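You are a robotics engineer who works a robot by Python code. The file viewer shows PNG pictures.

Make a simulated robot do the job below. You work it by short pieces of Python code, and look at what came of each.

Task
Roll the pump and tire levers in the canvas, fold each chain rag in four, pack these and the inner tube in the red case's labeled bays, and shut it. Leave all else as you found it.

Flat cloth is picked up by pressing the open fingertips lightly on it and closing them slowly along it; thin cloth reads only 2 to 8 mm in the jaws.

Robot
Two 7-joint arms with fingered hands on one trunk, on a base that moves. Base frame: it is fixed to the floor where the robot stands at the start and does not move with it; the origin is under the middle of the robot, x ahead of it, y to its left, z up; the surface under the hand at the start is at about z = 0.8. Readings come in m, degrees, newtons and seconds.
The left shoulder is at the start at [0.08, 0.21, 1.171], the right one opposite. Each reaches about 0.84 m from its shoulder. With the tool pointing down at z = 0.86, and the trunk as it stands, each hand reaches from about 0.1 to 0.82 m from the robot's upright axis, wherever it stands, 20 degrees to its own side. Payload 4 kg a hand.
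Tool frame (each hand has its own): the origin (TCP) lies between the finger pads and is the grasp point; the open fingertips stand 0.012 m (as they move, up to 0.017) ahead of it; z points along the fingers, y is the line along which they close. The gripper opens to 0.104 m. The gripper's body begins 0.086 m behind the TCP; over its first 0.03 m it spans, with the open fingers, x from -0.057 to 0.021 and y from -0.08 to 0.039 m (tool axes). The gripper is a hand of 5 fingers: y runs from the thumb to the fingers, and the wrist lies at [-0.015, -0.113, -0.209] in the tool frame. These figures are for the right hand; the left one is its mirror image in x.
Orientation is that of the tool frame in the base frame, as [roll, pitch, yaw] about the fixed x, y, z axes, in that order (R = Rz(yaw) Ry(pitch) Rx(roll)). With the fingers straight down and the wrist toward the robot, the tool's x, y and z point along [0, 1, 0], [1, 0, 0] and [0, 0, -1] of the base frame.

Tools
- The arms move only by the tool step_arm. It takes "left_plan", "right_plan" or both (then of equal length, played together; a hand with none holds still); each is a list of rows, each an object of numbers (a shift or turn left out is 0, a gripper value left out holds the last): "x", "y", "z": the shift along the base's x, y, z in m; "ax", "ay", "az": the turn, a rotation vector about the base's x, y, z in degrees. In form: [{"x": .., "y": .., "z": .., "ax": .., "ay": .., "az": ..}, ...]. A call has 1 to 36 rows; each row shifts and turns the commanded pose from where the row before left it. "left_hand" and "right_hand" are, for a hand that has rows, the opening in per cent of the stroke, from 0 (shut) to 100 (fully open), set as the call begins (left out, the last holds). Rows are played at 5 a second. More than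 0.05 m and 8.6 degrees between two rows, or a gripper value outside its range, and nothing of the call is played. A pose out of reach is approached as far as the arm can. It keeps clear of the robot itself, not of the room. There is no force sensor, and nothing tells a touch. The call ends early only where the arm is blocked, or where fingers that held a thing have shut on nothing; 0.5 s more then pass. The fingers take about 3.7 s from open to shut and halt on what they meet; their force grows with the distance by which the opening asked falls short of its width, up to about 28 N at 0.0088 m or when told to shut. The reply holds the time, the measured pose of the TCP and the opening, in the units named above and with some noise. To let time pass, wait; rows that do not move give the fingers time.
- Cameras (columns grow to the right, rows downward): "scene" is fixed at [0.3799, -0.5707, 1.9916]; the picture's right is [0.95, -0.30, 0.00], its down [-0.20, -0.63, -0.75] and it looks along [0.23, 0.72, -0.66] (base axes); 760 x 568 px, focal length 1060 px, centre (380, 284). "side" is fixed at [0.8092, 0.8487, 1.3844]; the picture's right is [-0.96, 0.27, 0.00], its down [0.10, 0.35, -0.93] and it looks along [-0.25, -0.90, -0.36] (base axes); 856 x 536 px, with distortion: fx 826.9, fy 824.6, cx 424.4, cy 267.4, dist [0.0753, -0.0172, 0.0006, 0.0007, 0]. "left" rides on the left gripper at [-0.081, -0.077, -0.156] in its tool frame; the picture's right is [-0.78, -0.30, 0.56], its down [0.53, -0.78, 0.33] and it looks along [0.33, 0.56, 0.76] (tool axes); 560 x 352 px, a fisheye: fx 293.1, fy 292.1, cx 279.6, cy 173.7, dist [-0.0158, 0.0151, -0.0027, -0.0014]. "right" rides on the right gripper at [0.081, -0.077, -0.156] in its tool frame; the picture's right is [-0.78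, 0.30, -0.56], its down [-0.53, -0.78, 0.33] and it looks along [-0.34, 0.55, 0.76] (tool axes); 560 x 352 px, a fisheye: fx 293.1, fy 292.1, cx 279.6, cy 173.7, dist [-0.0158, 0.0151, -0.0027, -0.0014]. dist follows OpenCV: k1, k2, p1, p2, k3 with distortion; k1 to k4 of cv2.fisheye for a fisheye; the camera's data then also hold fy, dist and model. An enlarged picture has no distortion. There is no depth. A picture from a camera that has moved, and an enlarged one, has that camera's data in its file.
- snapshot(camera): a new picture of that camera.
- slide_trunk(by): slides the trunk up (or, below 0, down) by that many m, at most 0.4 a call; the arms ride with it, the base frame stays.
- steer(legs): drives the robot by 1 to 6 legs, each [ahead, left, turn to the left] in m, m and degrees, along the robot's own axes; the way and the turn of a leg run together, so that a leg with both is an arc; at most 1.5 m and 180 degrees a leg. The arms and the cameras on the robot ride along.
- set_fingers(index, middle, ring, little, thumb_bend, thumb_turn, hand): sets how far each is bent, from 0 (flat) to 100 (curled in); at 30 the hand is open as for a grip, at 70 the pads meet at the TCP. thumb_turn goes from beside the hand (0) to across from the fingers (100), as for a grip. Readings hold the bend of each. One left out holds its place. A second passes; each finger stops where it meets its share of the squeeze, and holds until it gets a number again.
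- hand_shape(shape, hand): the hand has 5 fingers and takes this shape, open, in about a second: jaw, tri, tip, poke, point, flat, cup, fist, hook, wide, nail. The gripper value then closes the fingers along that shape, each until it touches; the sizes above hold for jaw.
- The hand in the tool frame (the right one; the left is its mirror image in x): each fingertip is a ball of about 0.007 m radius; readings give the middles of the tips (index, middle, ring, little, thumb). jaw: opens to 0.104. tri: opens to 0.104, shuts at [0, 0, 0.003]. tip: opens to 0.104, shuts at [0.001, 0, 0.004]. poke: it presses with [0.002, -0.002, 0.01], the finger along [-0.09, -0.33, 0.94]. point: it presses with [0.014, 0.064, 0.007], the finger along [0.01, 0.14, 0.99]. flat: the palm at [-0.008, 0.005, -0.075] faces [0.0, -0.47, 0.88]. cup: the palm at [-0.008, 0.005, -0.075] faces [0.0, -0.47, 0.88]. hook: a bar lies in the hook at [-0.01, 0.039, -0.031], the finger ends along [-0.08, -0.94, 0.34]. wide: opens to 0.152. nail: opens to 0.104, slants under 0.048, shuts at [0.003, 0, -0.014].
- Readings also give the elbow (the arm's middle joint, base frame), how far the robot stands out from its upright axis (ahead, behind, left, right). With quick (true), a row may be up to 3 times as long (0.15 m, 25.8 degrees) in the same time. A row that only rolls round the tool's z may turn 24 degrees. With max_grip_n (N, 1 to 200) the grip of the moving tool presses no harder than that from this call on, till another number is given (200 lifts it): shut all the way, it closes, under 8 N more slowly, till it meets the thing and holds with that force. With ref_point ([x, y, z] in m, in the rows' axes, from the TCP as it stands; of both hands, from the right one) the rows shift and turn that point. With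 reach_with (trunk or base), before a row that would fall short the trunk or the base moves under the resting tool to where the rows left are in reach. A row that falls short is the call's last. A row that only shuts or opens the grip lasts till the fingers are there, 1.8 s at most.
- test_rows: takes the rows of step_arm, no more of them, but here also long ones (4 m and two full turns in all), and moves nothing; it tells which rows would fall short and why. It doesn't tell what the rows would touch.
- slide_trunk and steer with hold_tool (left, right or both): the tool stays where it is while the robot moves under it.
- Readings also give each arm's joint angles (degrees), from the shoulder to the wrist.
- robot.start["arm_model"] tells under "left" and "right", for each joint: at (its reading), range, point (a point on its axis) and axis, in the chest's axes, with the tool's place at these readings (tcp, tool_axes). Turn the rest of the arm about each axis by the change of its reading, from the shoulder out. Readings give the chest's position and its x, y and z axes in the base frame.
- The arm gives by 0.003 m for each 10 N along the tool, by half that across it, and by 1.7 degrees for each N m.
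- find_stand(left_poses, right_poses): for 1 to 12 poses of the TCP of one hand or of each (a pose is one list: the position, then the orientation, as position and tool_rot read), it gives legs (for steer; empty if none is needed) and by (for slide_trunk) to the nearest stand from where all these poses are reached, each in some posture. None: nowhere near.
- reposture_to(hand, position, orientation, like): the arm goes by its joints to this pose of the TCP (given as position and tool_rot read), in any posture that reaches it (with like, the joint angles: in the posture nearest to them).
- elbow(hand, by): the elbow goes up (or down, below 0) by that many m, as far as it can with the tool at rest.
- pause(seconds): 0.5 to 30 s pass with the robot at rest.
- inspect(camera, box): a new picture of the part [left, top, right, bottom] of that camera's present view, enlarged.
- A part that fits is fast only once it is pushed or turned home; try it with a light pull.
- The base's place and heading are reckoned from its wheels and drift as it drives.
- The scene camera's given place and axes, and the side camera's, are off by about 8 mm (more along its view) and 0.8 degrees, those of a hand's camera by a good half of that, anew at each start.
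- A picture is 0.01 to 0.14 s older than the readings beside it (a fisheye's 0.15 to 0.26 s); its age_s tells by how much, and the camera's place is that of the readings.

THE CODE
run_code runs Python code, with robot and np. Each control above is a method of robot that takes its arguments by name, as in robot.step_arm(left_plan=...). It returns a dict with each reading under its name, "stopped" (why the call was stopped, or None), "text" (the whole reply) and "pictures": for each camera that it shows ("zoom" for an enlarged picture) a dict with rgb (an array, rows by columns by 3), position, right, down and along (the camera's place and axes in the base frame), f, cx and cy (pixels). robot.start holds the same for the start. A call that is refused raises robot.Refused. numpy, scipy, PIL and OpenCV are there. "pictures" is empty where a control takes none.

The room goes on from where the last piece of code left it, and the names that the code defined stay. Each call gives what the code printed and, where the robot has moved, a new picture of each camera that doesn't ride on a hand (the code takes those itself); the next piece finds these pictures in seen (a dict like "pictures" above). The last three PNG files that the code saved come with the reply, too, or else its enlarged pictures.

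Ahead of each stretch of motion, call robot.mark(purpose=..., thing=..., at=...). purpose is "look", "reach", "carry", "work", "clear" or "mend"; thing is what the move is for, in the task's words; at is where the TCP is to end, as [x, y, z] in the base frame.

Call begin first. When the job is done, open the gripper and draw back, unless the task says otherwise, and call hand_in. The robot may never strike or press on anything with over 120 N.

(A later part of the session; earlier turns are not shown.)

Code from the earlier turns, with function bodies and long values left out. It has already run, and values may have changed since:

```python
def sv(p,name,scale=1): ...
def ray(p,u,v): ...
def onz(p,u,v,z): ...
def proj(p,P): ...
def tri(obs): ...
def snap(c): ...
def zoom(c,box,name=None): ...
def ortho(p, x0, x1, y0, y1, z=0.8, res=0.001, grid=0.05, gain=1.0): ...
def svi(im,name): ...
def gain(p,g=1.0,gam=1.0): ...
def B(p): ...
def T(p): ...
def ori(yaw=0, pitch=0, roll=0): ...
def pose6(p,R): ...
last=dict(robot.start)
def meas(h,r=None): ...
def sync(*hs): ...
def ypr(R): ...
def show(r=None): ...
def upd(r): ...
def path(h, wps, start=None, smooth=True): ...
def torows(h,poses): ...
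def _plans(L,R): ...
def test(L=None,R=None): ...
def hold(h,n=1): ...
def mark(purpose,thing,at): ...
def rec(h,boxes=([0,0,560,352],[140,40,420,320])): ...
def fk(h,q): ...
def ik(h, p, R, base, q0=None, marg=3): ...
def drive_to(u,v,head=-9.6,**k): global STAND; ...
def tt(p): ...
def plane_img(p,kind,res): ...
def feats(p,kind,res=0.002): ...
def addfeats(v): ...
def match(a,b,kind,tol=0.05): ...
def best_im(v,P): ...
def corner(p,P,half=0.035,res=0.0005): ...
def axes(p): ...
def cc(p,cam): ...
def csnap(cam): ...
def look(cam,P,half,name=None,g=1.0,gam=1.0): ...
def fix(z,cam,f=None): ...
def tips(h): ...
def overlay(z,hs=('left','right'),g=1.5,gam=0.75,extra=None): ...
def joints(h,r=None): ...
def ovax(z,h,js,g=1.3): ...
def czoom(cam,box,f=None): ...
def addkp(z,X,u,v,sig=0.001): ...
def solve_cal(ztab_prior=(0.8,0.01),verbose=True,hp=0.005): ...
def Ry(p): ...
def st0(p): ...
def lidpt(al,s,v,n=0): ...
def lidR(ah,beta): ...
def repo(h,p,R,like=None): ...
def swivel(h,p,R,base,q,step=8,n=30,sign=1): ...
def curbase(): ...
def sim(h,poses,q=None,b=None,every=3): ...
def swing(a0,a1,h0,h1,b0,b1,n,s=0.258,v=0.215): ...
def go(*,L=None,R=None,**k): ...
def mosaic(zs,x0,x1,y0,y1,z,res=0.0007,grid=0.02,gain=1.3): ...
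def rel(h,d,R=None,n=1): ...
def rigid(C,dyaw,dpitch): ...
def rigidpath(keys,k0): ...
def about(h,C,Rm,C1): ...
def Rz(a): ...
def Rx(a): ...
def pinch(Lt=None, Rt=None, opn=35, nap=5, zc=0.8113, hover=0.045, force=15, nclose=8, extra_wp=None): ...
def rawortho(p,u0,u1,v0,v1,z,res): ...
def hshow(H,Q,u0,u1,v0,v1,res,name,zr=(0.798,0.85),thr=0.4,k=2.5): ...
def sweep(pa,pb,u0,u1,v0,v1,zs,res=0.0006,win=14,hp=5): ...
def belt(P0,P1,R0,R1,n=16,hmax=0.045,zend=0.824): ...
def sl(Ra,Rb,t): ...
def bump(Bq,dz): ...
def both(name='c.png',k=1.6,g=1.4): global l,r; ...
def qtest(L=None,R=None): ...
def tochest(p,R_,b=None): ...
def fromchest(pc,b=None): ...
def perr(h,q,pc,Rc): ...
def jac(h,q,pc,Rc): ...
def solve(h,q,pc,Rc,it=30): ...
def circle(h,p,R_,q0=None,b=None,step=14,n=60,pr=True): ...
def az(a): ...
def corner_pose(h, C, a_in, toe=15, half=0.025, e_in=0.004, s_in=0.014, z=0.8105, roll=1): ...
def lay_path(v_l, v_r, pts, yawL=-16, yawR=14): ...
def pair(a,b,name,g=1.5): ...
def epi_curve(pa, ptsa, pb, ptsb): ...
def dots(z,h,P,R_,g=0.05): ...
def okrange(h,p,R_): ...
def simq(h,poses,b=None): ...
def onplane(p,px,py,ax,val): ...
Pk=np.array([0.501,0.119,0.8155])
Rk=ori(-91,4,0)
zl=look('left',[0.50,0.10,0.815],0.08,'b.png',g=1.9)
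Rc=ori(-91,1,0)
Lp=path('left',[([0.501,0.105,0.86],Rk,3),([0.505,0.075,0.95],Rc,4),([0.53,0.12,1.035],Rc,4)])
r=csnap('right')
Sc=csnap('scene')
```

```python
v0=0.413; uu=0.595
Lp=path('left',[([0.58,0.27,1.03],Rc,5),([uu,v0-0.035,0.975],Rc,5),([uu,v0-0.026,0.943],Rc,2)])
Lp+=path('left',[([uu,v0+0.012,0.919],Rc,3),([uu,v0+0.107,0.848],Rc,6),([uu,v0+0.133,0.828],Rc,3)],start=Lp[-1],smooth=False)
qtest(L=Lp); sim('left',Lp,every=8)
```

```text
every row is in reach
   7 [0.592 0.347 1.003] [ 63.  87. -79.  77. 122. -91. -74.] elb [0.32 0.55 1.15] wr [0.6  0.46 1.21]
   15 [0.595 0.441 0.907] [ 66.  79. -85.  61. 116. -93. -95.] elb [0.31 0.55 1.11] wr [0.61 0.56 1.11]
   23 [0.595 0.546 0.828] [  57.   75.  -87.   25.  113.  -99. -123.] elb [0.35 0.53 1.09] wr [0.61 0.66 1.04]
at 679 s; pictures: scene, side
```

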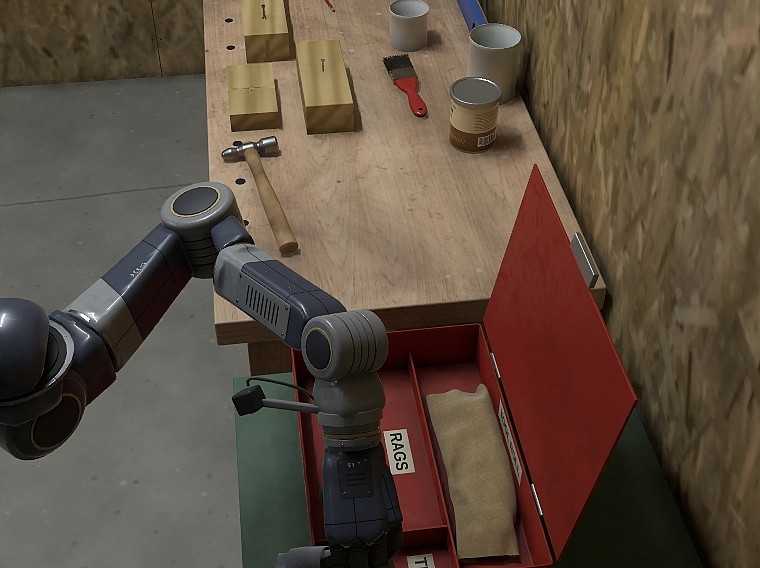

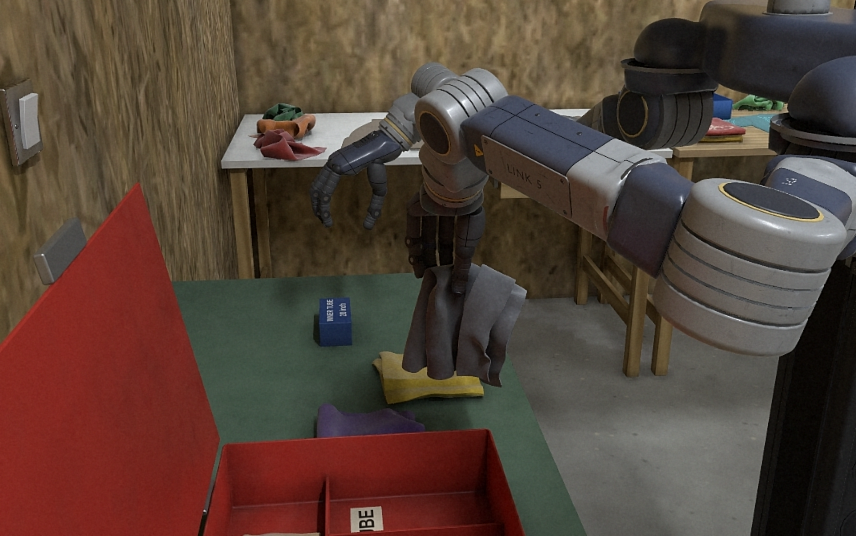

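```python
go(L=Lp)
Sc=csnap('scene'); zc=czoom('scene',[280,330,500,568],Sc); svi(gain(zc,1.8,0.9),'a.png')
zl=look('left',[0.58,0.49,0.81],0.11,'b.png',g=1.9)
```

```text
t 684.3 stopped None base [0.1346, 0.0461, -10.2] chest z 1.1715
  left [0.594  0.5453 0.8287] [-91.3   1.1   0.2] err [-1.  -0.7  0.7] gap 0.0 jaw q [59.2, 74.9, -85.6, 28.3, 111.5, -98.8, -121.7] elb [0.34 0.53 1.09]
  right [ 0.6432 -0.2304  0.9997] [11.3 10.1 -0.3] err [-0.6 -0.3  0.4] gap 0.0456 jaw q [72.7, 70.0, -70.8, 107.4, 62.3, -67.9, 15.8] elb [ 0.26 -0.42  1.06]
at 684 s; pictures: scene, side, a.png, b.png
```

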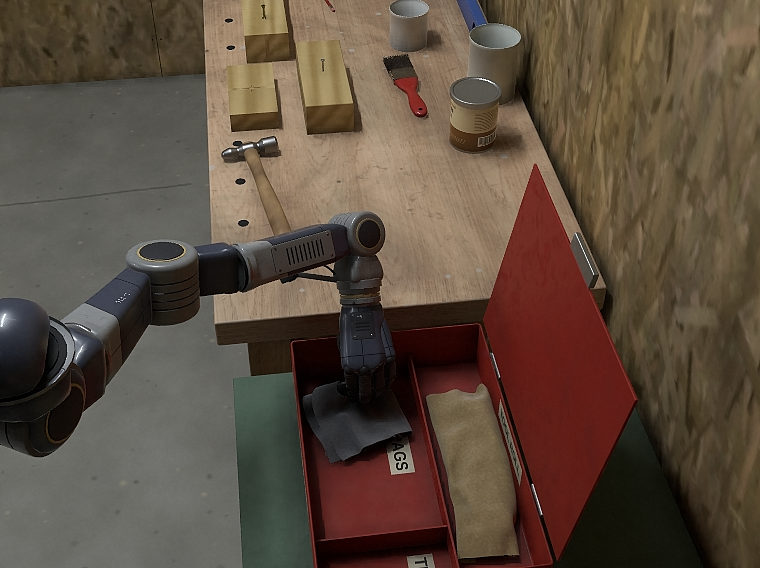

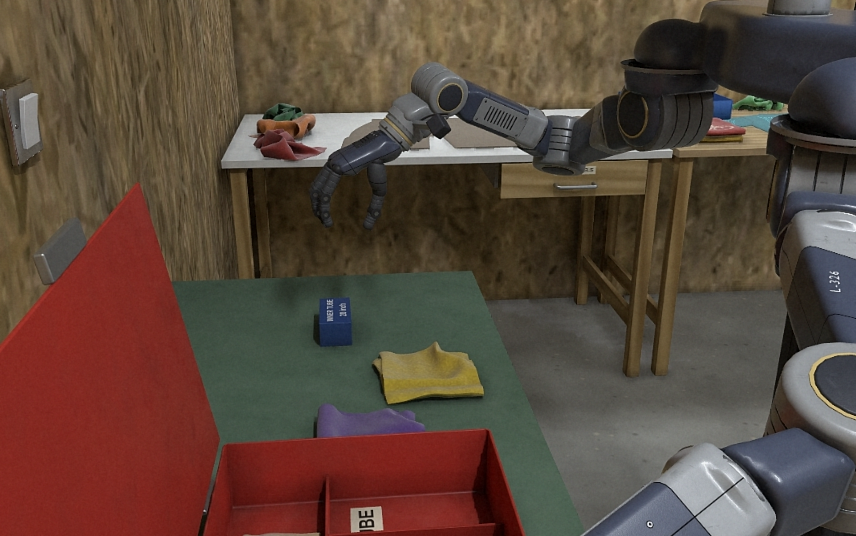

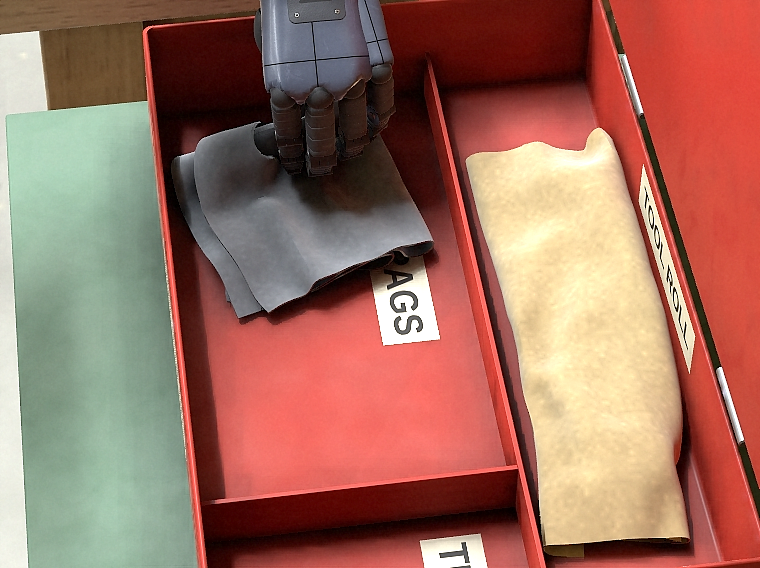

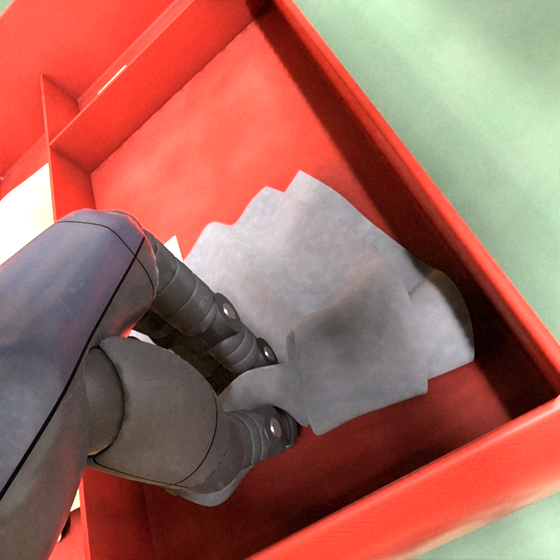

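```python
mark('clear','grey chain rag',[uu,0.535,0.92])
go(L=path('left',[([uu,0.543,0.83],Rc,4),([uu,0.535,0.90],Rc,3)],smooth=False),lh=27)
mark('reach','purple chain rag, folded edge',[0.627,0.125,0.816])
Lp=path('left',[([0.60,0.46,0.945],Rc,3),([0.62,0.20,0.945],Rc,7),([0.627,0.118,0.895],Rc,4)])
go(L=Lp,lh=42)
Sc=csnap('scene'); zc=czoom('scene',[280,350,440,490],Sc); svi(gain(zc,2.0,0.9),'a.png')
zl=look('left',[0.62,0.10,0.815],0.10,'b.png',g=1.9)
svi(ortho(zl,0.52,0.74,-0.02,0.22,z=0.81,res=0.0004,gain=1.8),'o.png')
```

```text
t 686.8 stopped None base [0.1346, 0.0461, -10.2] chest z 1.172
  left [0.594  0.5351 0.9015] [-91.2   1.    0.3] err [-1.   0.1  1.5] gap 0.0279 jaw q [63.4, 80.8, -83.4, 39.2, 114.1, -102.3, -112.2] elb [0.33 0.55 1.12]
  right [ 0.643  -0.2304  0.9996] [11.3 10.1 -0.3] err [-0.8 -0.3  0.3] gap 0.0456 jaw q [72.7, 69.9, -70.9, 107.4, 62.2, -67.8, 15.8] elb [ 0.26 -0.42  1.06]
t 690.2 stopped None base [0.1346, 0.0461, -10.2] chest z 1.1728
  left [0.6258 0.1173 0.8956] [-91.2   0.9   0.2] err [-1.2 -0.7  0.6] gap 0.0425 jaw q [34.9, 77.9, -89.4, 78.4, 107.9, -63.4, -54.6] elb [0.44 0.46 1.11]
  right [ 0.643  -0.2311  0.9993] [11.4 10.1 -0.2] err [-0.7 -1.   0. ] gap 0.0456 jaw q [72.9, 69.8, -71.0, 107.5, 62.1, -67.7, 15.8] elb [ 0.26 -0.42  1.06]
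at 690 s; pictures: scene, side, a.png, b.png, o.png
```

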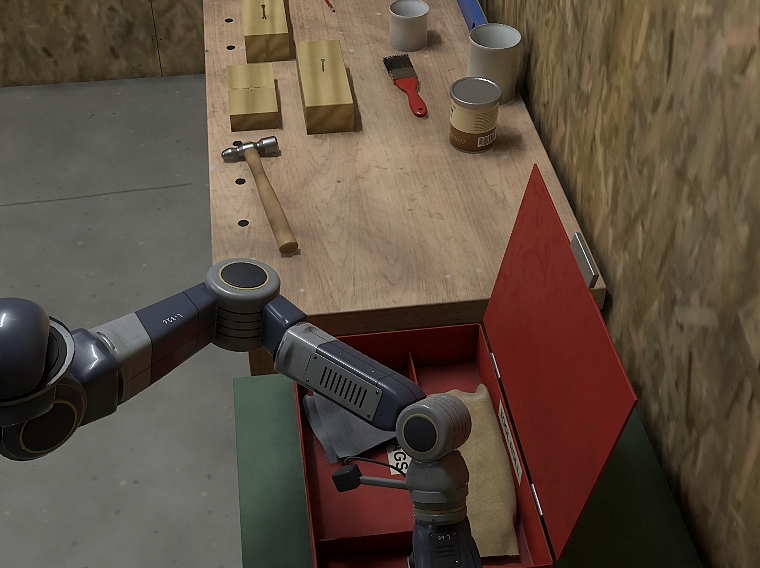

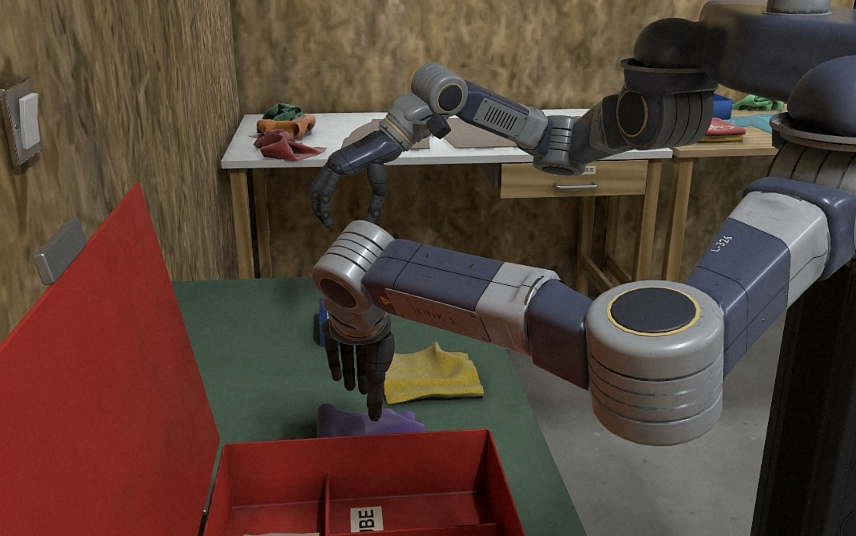

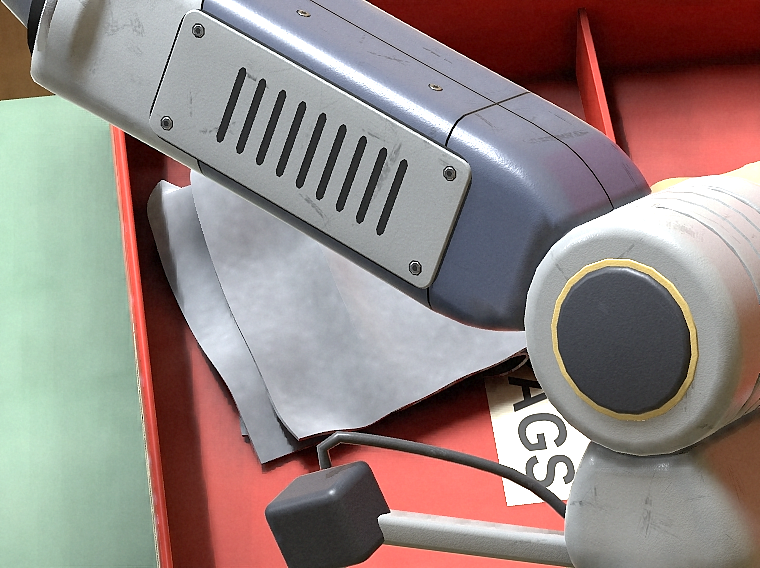

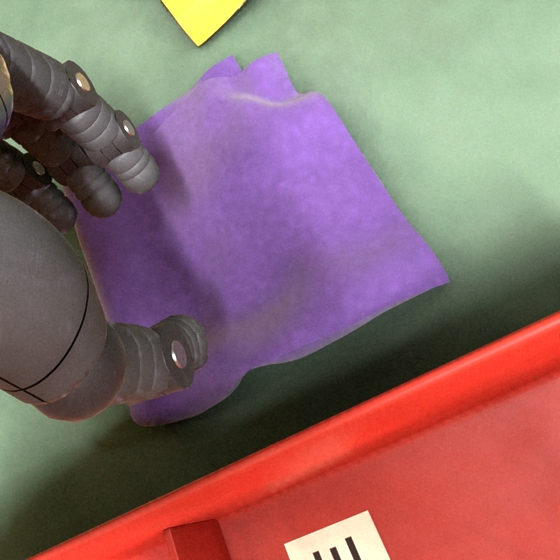

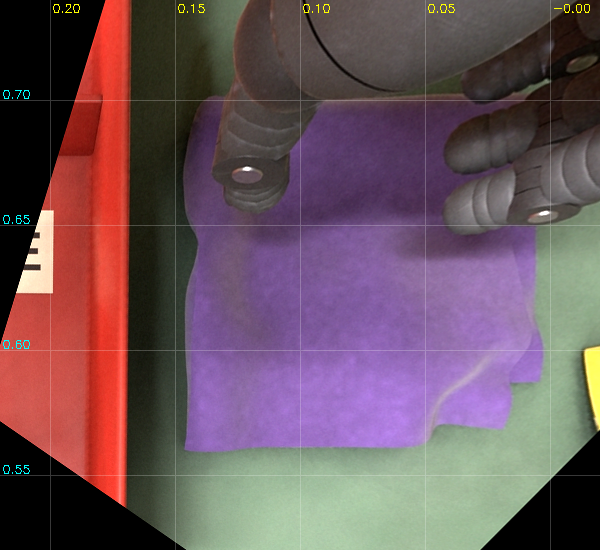

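```python
Pk=np.array([0.629,0.1235,0.8148]); Rk=ori(-91,1.5,0)
go(L=path('left',[(Pk+[0,0,0.03],Rk,3),(Pk,Rk,3)]))
go(L=hold('left',11),lh=0,max_grip_n=7.5)
print(last['left_fingertips'])
zl=look('left',[0.62,0.10,0.815],0.08); zr=look('right',[0.63,0.09,0.815],0.08); pair(zl,zr,'b.png',1.9)
```

```text
t 691.7 stopped None base [0.1346, 0.0461, -10.2] chest z 1.1723
  left [0.6282 0.1223 0.8158] [-91.2   1.5   0.1] err [-0.8 -1.2  1. ] gap 0.0425 jaw q [34.5, 68.7, -93.0, 72.2, 104.5, -59.0, -63.0] elb [0.43 0.45 1.06]
  right [ 0.6432 -0.2313  0.9995] [11.4 10.1 -0.2] err [-0.6 -1.2  0.2] gap 0.0456 jaw q [72.8, 69.9, -70.9, 107.5, 62.2, -67.8, 15.8] elb [ 0.26 -0.42  1.06]
t 695.9 stopped None base [0.1346, 0.0461, -10.2] chest z 1.1723
  left [0.6278 0.122  0.817 ] [-91.2   1.5   0. ] err [-1.2 -1.5  2.2] gap 0.0 jaw q [34.5, 68.8, -93.0, 72.3, 104.5, -59.1, -62.9] elb [0.43 0.45 1.06]
  right [ 0.643  -0.2314  0.9995] [11.4 10.1 -0.2] err [-0.8 -1.3  0.2] gap 0.0456 jaw q [72.8, 69.9, -70.9, 107.4, 62.2, -67.8, 15.8] elb [ 0.26 -0.42  1.06]
[[-0.0055, 0.0026, 0.003], [0.0112, 0.0047, 0.0032], [0.0284, -0.0006, 0.0009], [0.0419, 0.0019, -0.0123], [0.0, -0.0157, 0.0041]]
at 696 s; pictures: scene, side, b.png
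```

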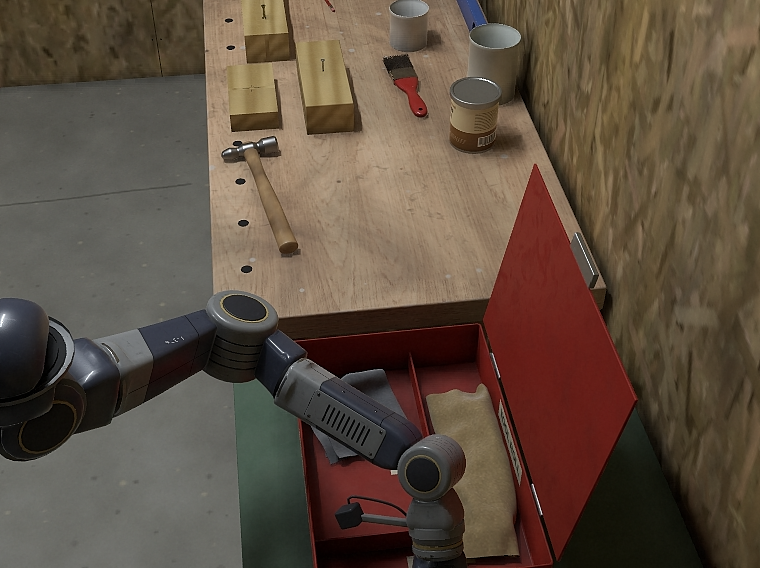

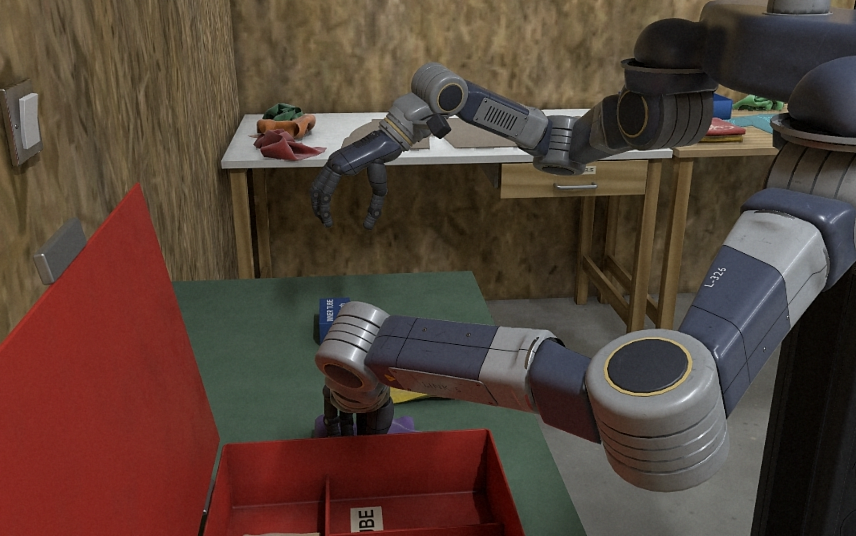

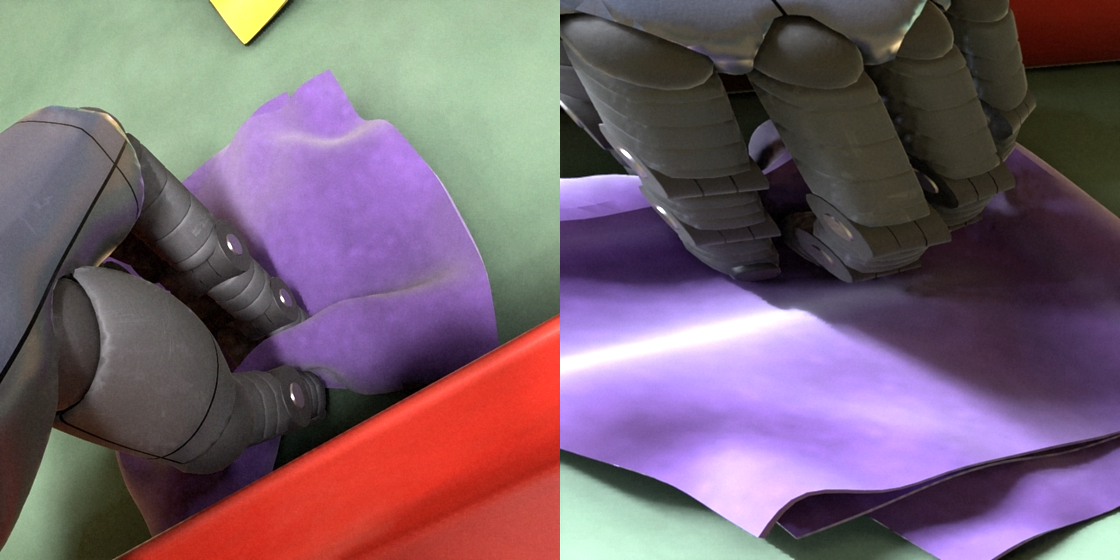

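```python
Lp=path('left',[([0.629,0.108,0.86],Rk,3),([0.625,0.08,0.95],Rc,4),([0.615,0.12,1.035],Rc,4)])
mark('carry','purple chain rag',[0.594,0.42,0.83])
go(L=Lp,max_grip_n=15)
print(last['left_fingertips'])
sz=look('side',[0.615,0.12,0.96],0.11,'s.png',g=1.7)
zl=look('left',[0.61,0.11,0.97],0.09); zr=look('right',[0.615,0.12,0.97],0.11); pair(zl,zr,'b.png',1.9)
```

```text
t 698.5 stopped None base [0.1346, 0.0462, -10.2] chest z 1.1742
  left [0.6135 0.1189 1.036 ] [-91.2   0.8   0.2] err [-1.5 -1.1  1. ] gap 0.0 jaw q [35.6, 92.2, -78.1, 81.7, 116.6, -74.4, -45.0] elb [0.44 0.46 1.18]
  right [ 0.6427 -0.2311  0.9993] [11.3 10.1 -0.3] err [-1.  -1.1  0. ] gap 0.0456 jaw q [73.0, 69.8, -71.4, 107.5, 62.1, -67.4, 15.8] elb [ 0.26 -0.42  1.06]
[[-0.0022, 0.0042, 0.004], [0.0122, 0.0027, 0.0033], [0.0284, -0.0006, 0.0009], [0.0419, 0.0019, -0.0123], [0.0008, -0.0132, 0.0043]]
at 699 s; pictures: scene, side, s.png, b.png
```

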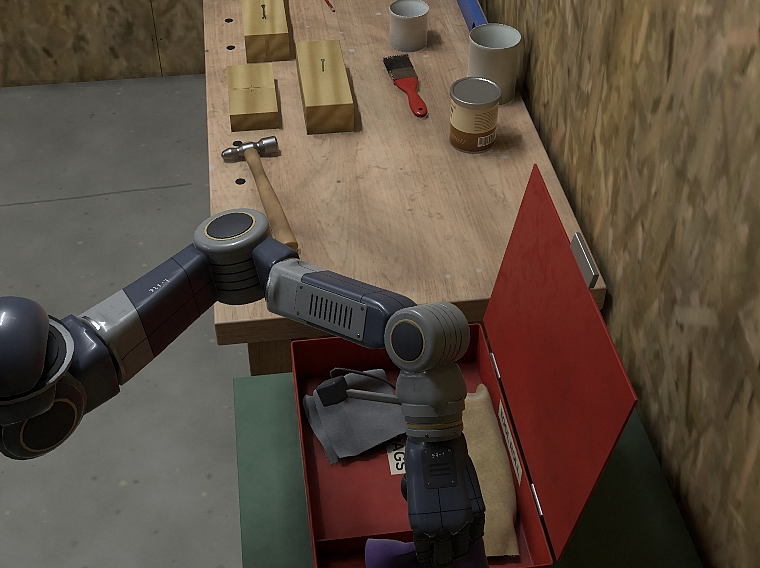

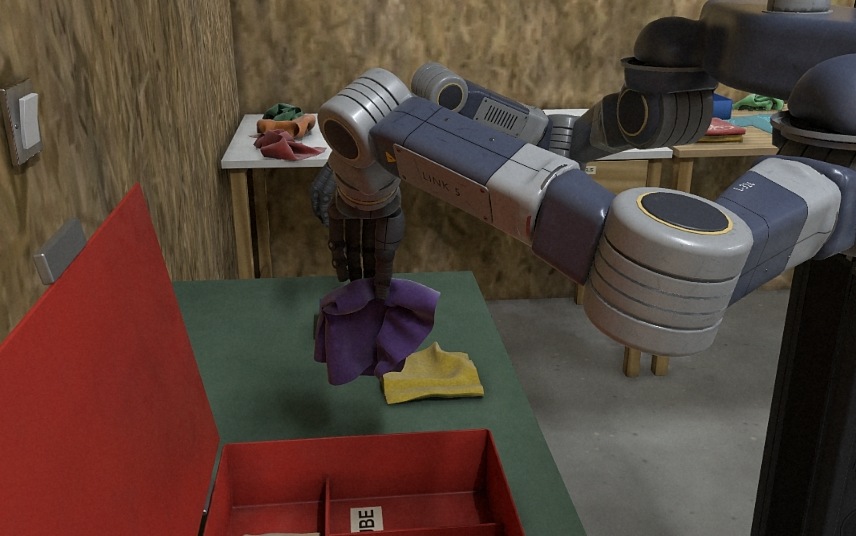

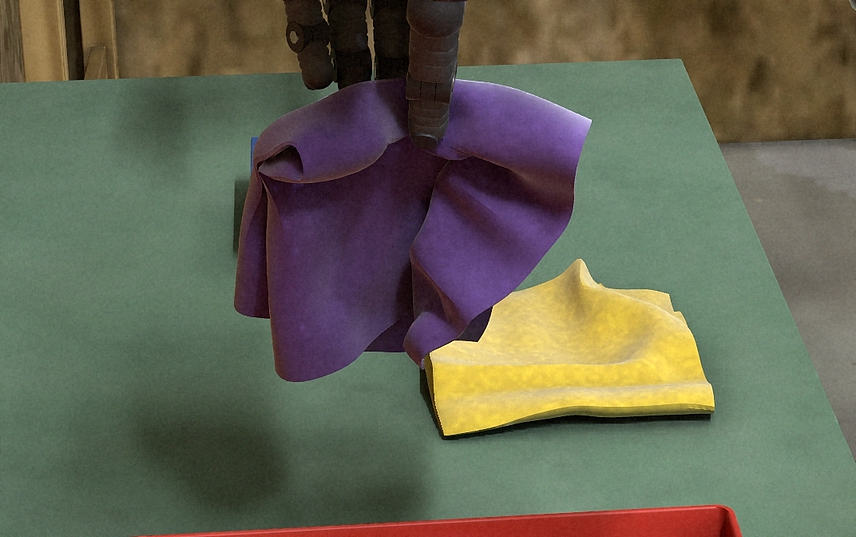

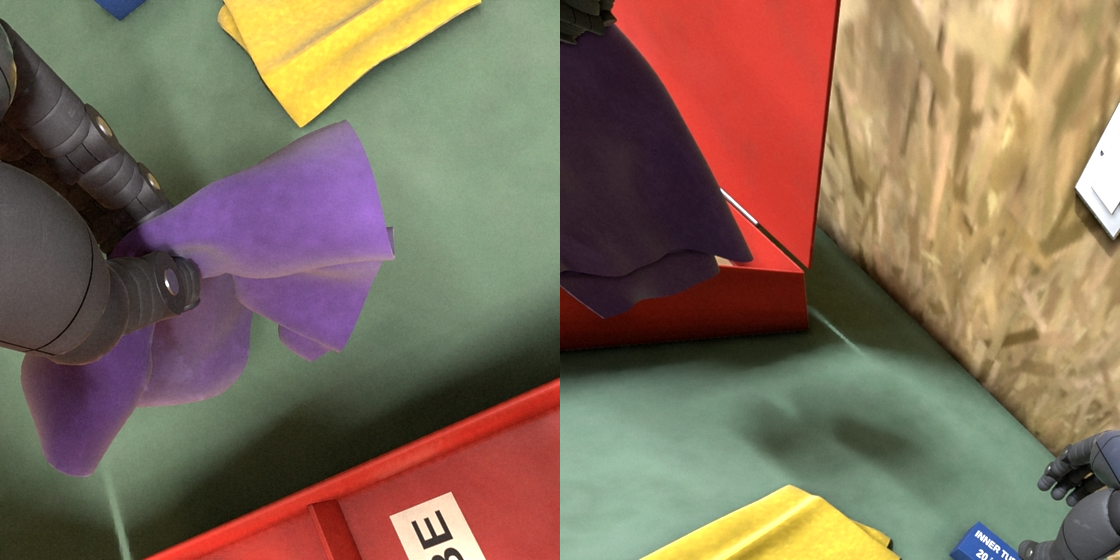

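```python
uu=0.596
Lp=path('left',[([0.602,0.22,1.025],Rc,4),([uu,0.292,0.975],Rc,4),([uu,0.312,0.94],Rc,2)])
Lp+=path('left',[([uu,0.333,0.913],Rc,3),([uu,0.408,0.85],Rc,7),([uu,0.428,0.831],Rc,3)],start=Lp[-1],smooth=False)
go(L=Lp)
Sc=csnap('scene'); zc=czoom('scene',[290,400,470,560],Sc); svi(gain(zc,2.0,0.9),'a.png')
zl=look('left',[0.585,0.37,0.81],0.10,'b.png',g=2.0)
```

```text
t 704.0 stopped None base [0.1346, 0.0461, -10.2] chest z 1.1713
  left [0.5947 0.4278 0.8318] [-91.2   0.9   0.1] err [-1.3 -0.2  0.8] gap 0.0 jaw q [65.5, 71.1, -87.7, 59.9, 110.2, -87.2, -98.9] elb [0.31 0.54 1.07]
  right [ 0.6433 -0.2306  0.9996] [11.3 10.1 -0.3] err [-0.5 -0.5  0.3] gap 0.0456 jaw q [72.8, 70.2, -71.0, 107.4, 62.5, -67.7, 15.9] elb [ 0.26 -0.42  1.06]
at 704 s; pictures: scene, side, a.png, b.png
```

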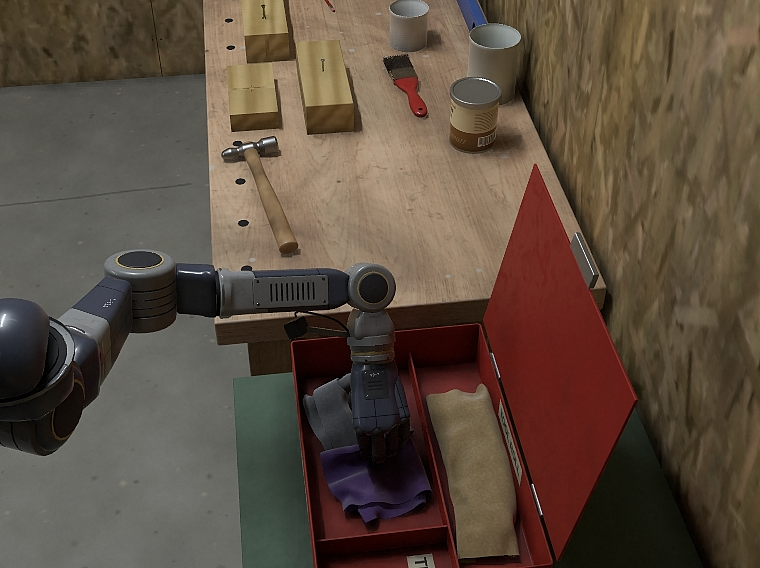

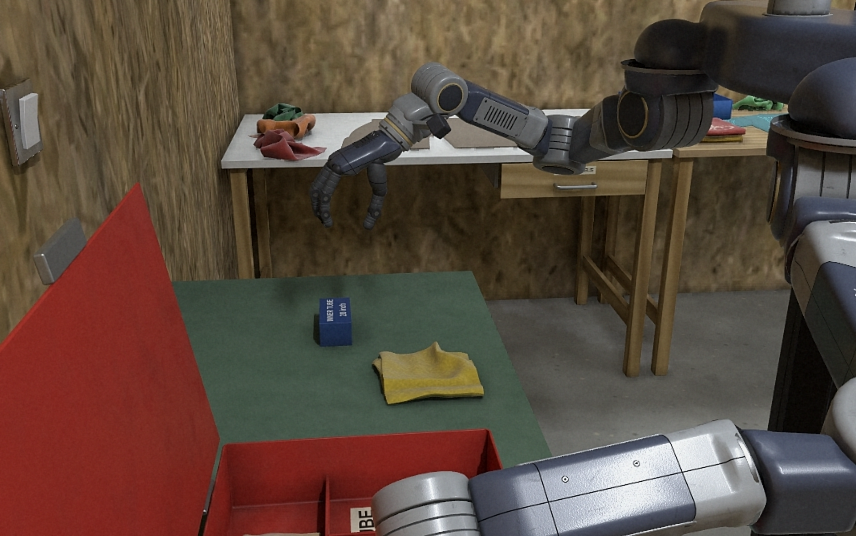

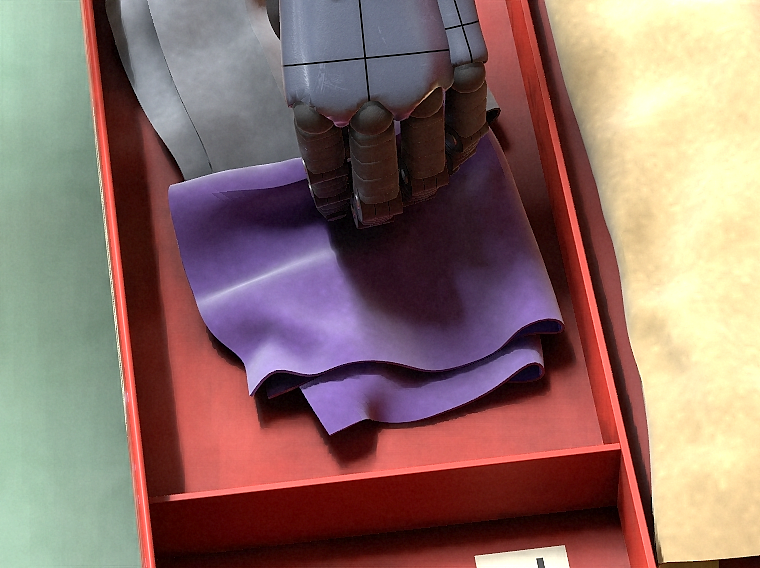

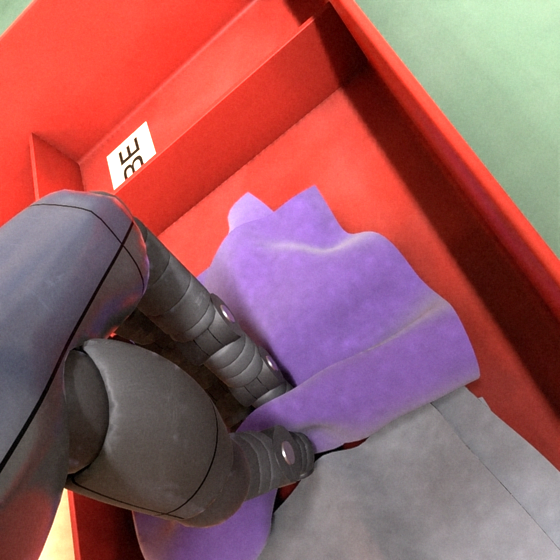

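```python
mark('clear','purple chain rag',[uu,0.425,0.91])
go(L=path('left',[([uu,0.433,0.833],Rc,5),([uu,0.43,0.905],Rc,3)],smooth=False),lh=36)
mark('reach','yellow chain rag, folded edge',[0.538,-0.035,0.816])
Lp=path('left',[([0.59,0.35,0.945],Rc,3),([0.55,0.08,0.94],Rc,7),([0.538,-0.035,0.88],Rc,5)])
qtest(L=Lp)
go(L=Lp,lh=40)
Sc=csnap('scene'); zc=czoom('scene',[285,350,470,555],Sc); svi(gain(zc,2.1,0.9),'a.png')
zl=look('left',[0.54,-0.06,0.815],0.10,'b.png',g=1.5)
svi(ortho(zl,0.44,0.66,-0.18,0.04,z=0.808,res=0.0004,gain=1.4),'o.png')
```

```text
t 706.1 stopped None base [0.1346, 0.0461, -10.2] chest z 1.1715
  left [0.595  0.4295 0.9059] [-91.2   0.9   0.2] err [-1.  -0.5  0.9] gap 0.0369 jaw q [66.7, 78.3, -83.9, 64.3, 114.6, -92.2, -92.8] elb [0.31 0.55 1.11]
  right [ 0.6432 -0.2307  0.9996] [11.3 10.1 -0.3] err [-0.6 -0.6  0.3] gap 0.0456 jaw q [72.8, 70.2, -71.0, 107.4, 62.4, -67.6, 15.9] elb [ 0.26 -0.42  1.06]
every row is in reach
t 709.6 stopped None base [0.1346, 0.0461, -10.2] chest z 1.1721
  left [ 0.5369 -0.0358  0.8802] [-91.2   0.8   0.1] err [-1.1 -0.8  0.2] gap 0.04 jaw q [16.1, 77.8, -94.5, 88.0, 91.7, -49.4, -23.3] elb [0.49 0.37 1.11]
  right [ 0.6431 -0.2314  0.9994] [11.4 10.1 -0.2] err [-0.7 -1.3  0.1] gap 0.0456 jaw q [72.9, 70.1, -71.1, 107.5, 62.3, -67.6, 16.0] elb [ 0.26 -0.42  1.06]
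at 710 s; pictures: scene, side, a.png, b.png, o.png
```

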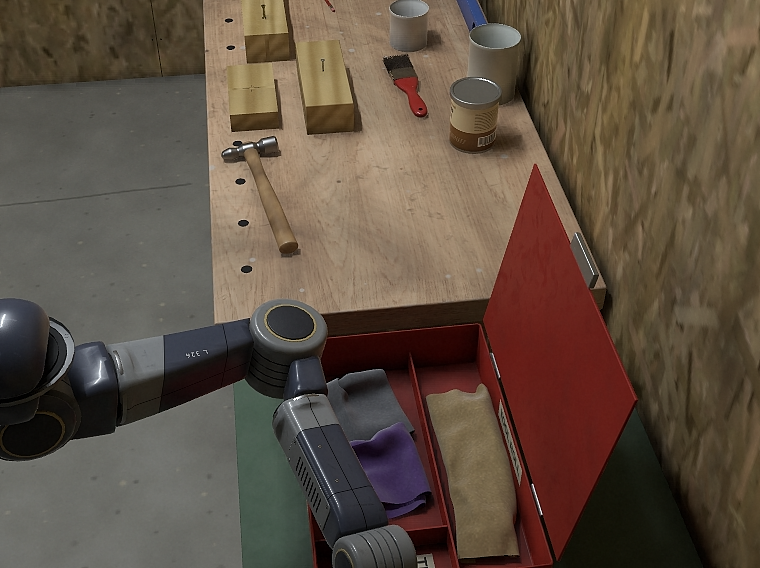

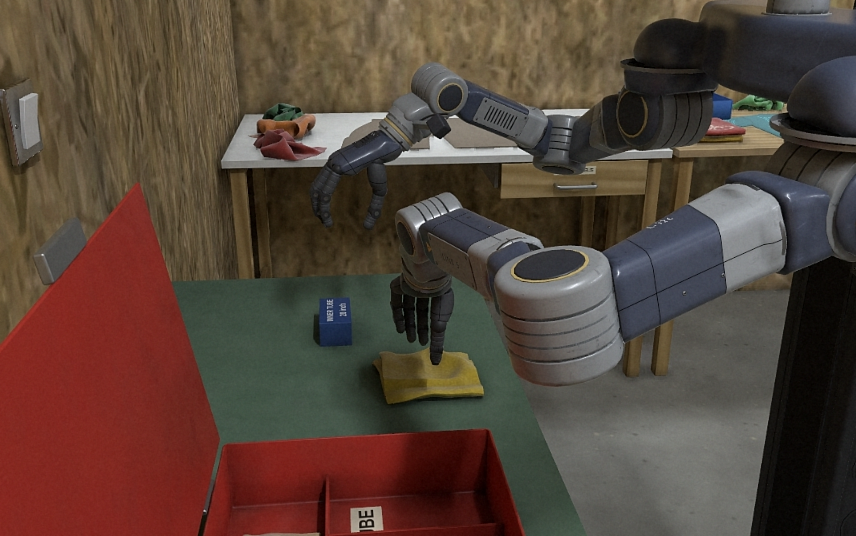

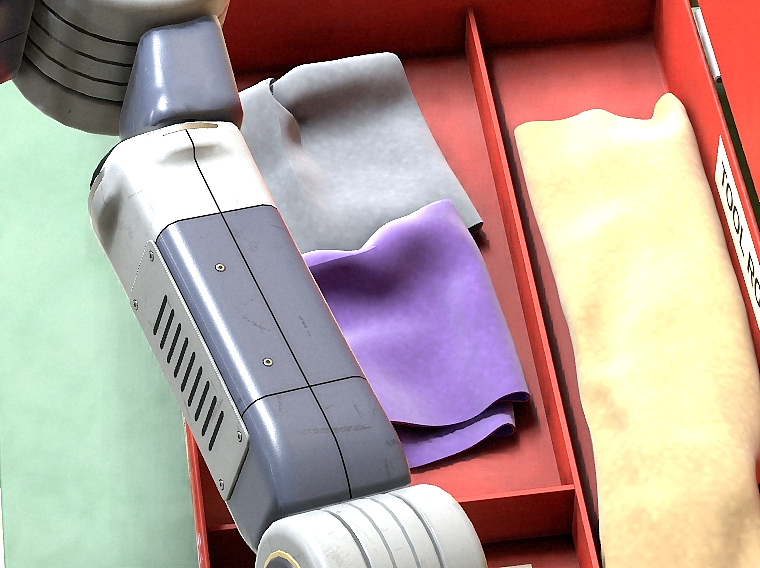

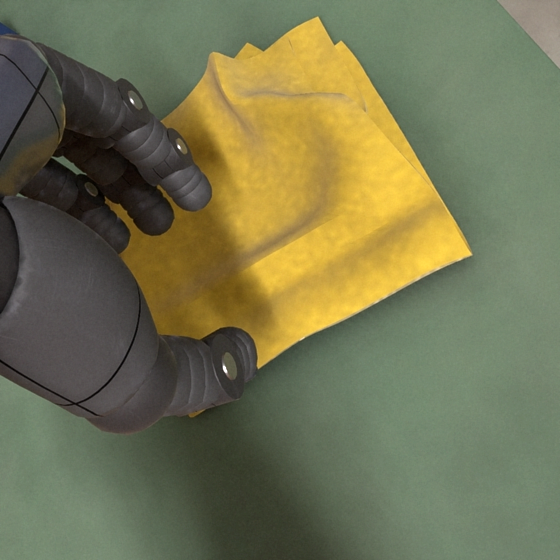

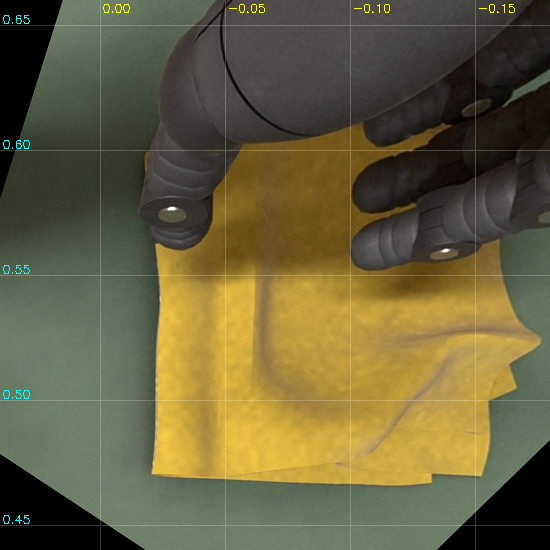

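```python
import inspect as _i
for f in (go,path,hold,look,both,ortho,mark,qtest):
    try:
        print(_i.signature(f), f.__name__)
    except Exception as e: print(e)
show()
both('h.png',1,1.0) if False else None
s=csnap('scene'); d=csnap('side')
l=csnap('left'); r=csnap('right')
from PIL import Image
Image.fromarray(s['rgb']).save('a_scene.png')
Image.fromarray(d['rgb']).save('a_side.png')
Image.fromarray(np.hstack([l['rgb'],r['rgb']])).resize((1680,528)).save('a_hands.png')
```

```text
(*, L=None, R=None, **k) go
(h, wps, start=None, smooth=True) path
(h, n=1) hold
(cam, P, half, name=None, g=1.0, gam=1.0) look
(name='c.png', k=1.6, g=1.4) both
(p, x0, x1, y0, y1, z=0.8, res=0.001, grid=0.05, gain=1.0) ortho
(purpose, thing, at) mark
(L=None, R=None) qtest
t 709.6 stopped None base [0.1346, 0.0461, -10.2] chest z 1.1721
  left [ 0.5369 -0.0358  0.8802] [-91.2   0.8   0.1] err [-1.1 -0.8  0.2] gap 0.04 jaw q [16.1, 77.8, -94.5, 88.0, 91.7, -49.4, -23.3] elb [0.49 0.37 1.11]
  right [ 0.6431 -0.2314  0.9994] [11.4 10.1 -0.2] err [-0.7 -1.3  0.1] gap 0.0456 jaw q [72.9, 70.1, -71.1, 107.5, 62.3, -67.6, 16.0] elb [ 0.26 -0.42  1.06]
at 710 s; pictures: a_scene.png, a_side.png, a_hands.png
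```

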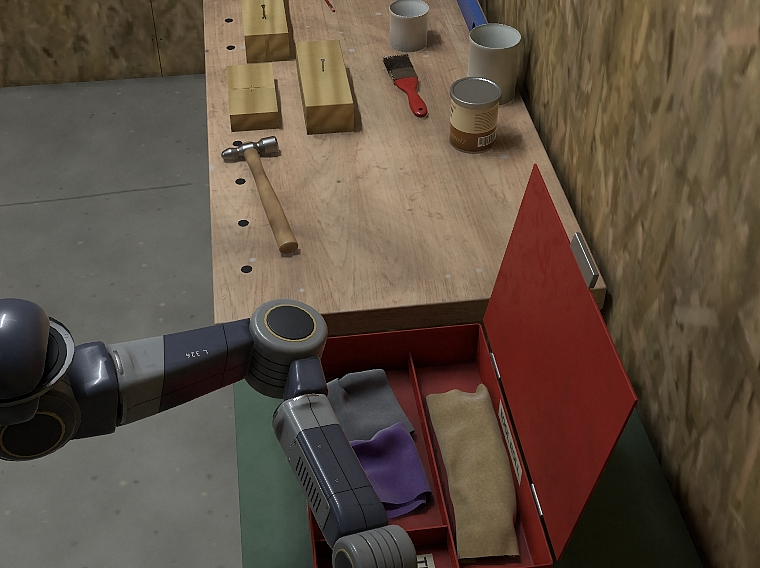

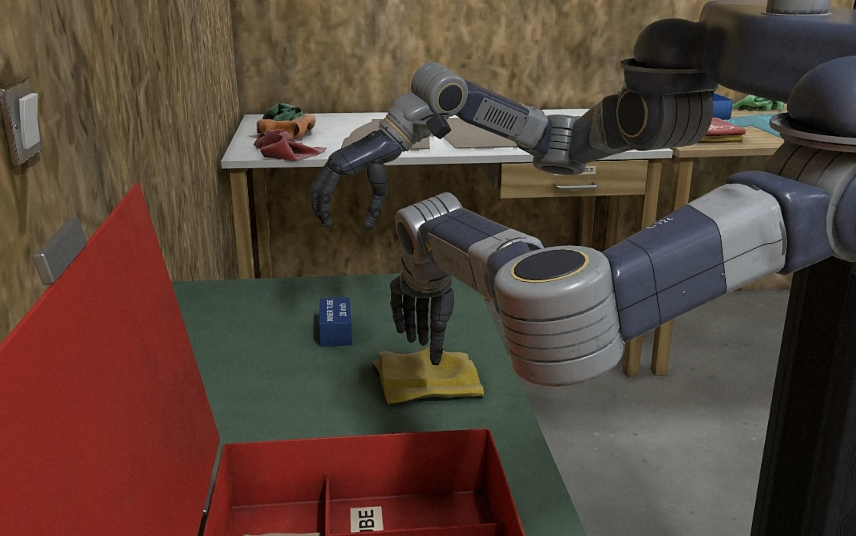

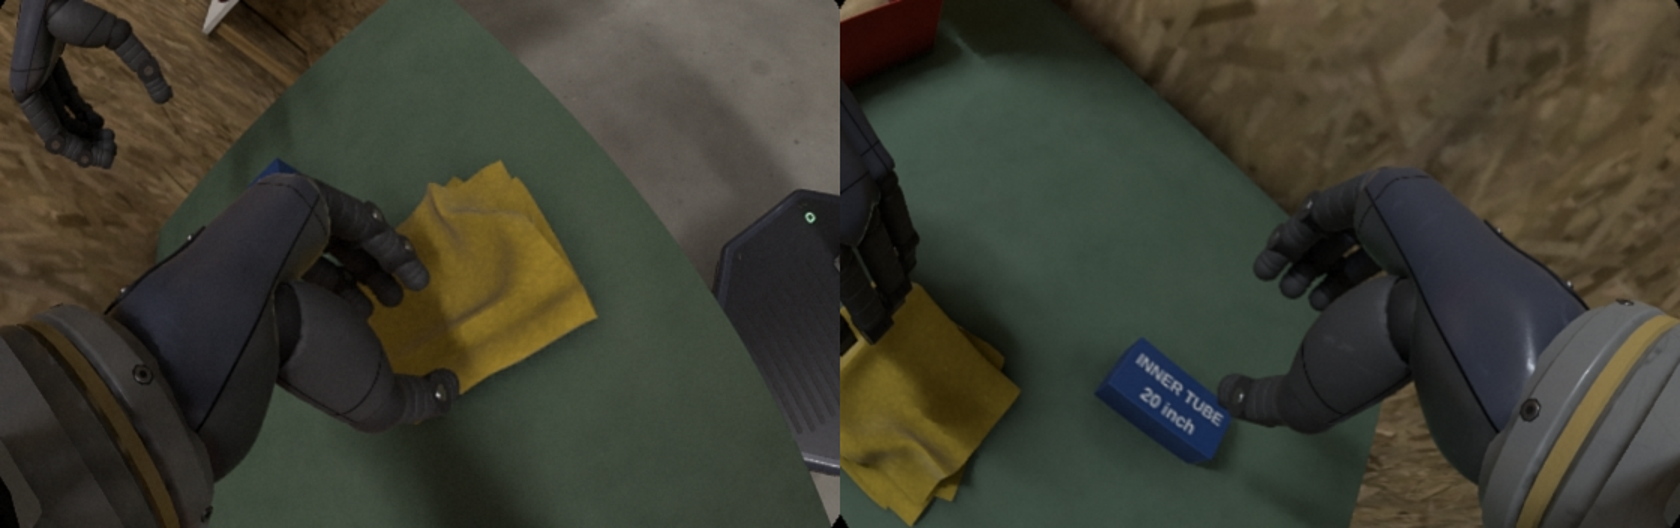

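```python
o1=ortho(l,0.42,0.72,-0.22,0.06,z=0.808,res=0.0005,gain=1.5)
o2=ortho(d,0.42,0.72,-0.22,0.06,z=0.808,res=0.0005,gain=1.3)
o3=ortho(r,0.42,0.72,-0.22,0.06,z=0.808,res=0.0005,gain=1.5)
print(type(o1))
svi(np.hstack([np.array(o1),np.array(o2),np.array(o3)]),'o.png')
print(np.round([T(np.array(p)) for p in last['left_fingertips']],4) if not isinstance(last['left_fingertips'],dict) else last['left_fingertips'])
z=look('side',np.array([0.54,-0.08,0.81]),0.13,name='z.png',g=1.2)
```

```text
<class 'numpy.ndarray'>
[[-0.0093  0.0264  0.0044]
 [ 0.0057  0.0296  0.0042]
 [ 0.0234  0.0325 -0.0002]
 [ 0.0375  0.0363 -0.0122]
 [ 0.0044 -0.0272  0.0026]]
at 710 s; pictures: o.png, z.png
```

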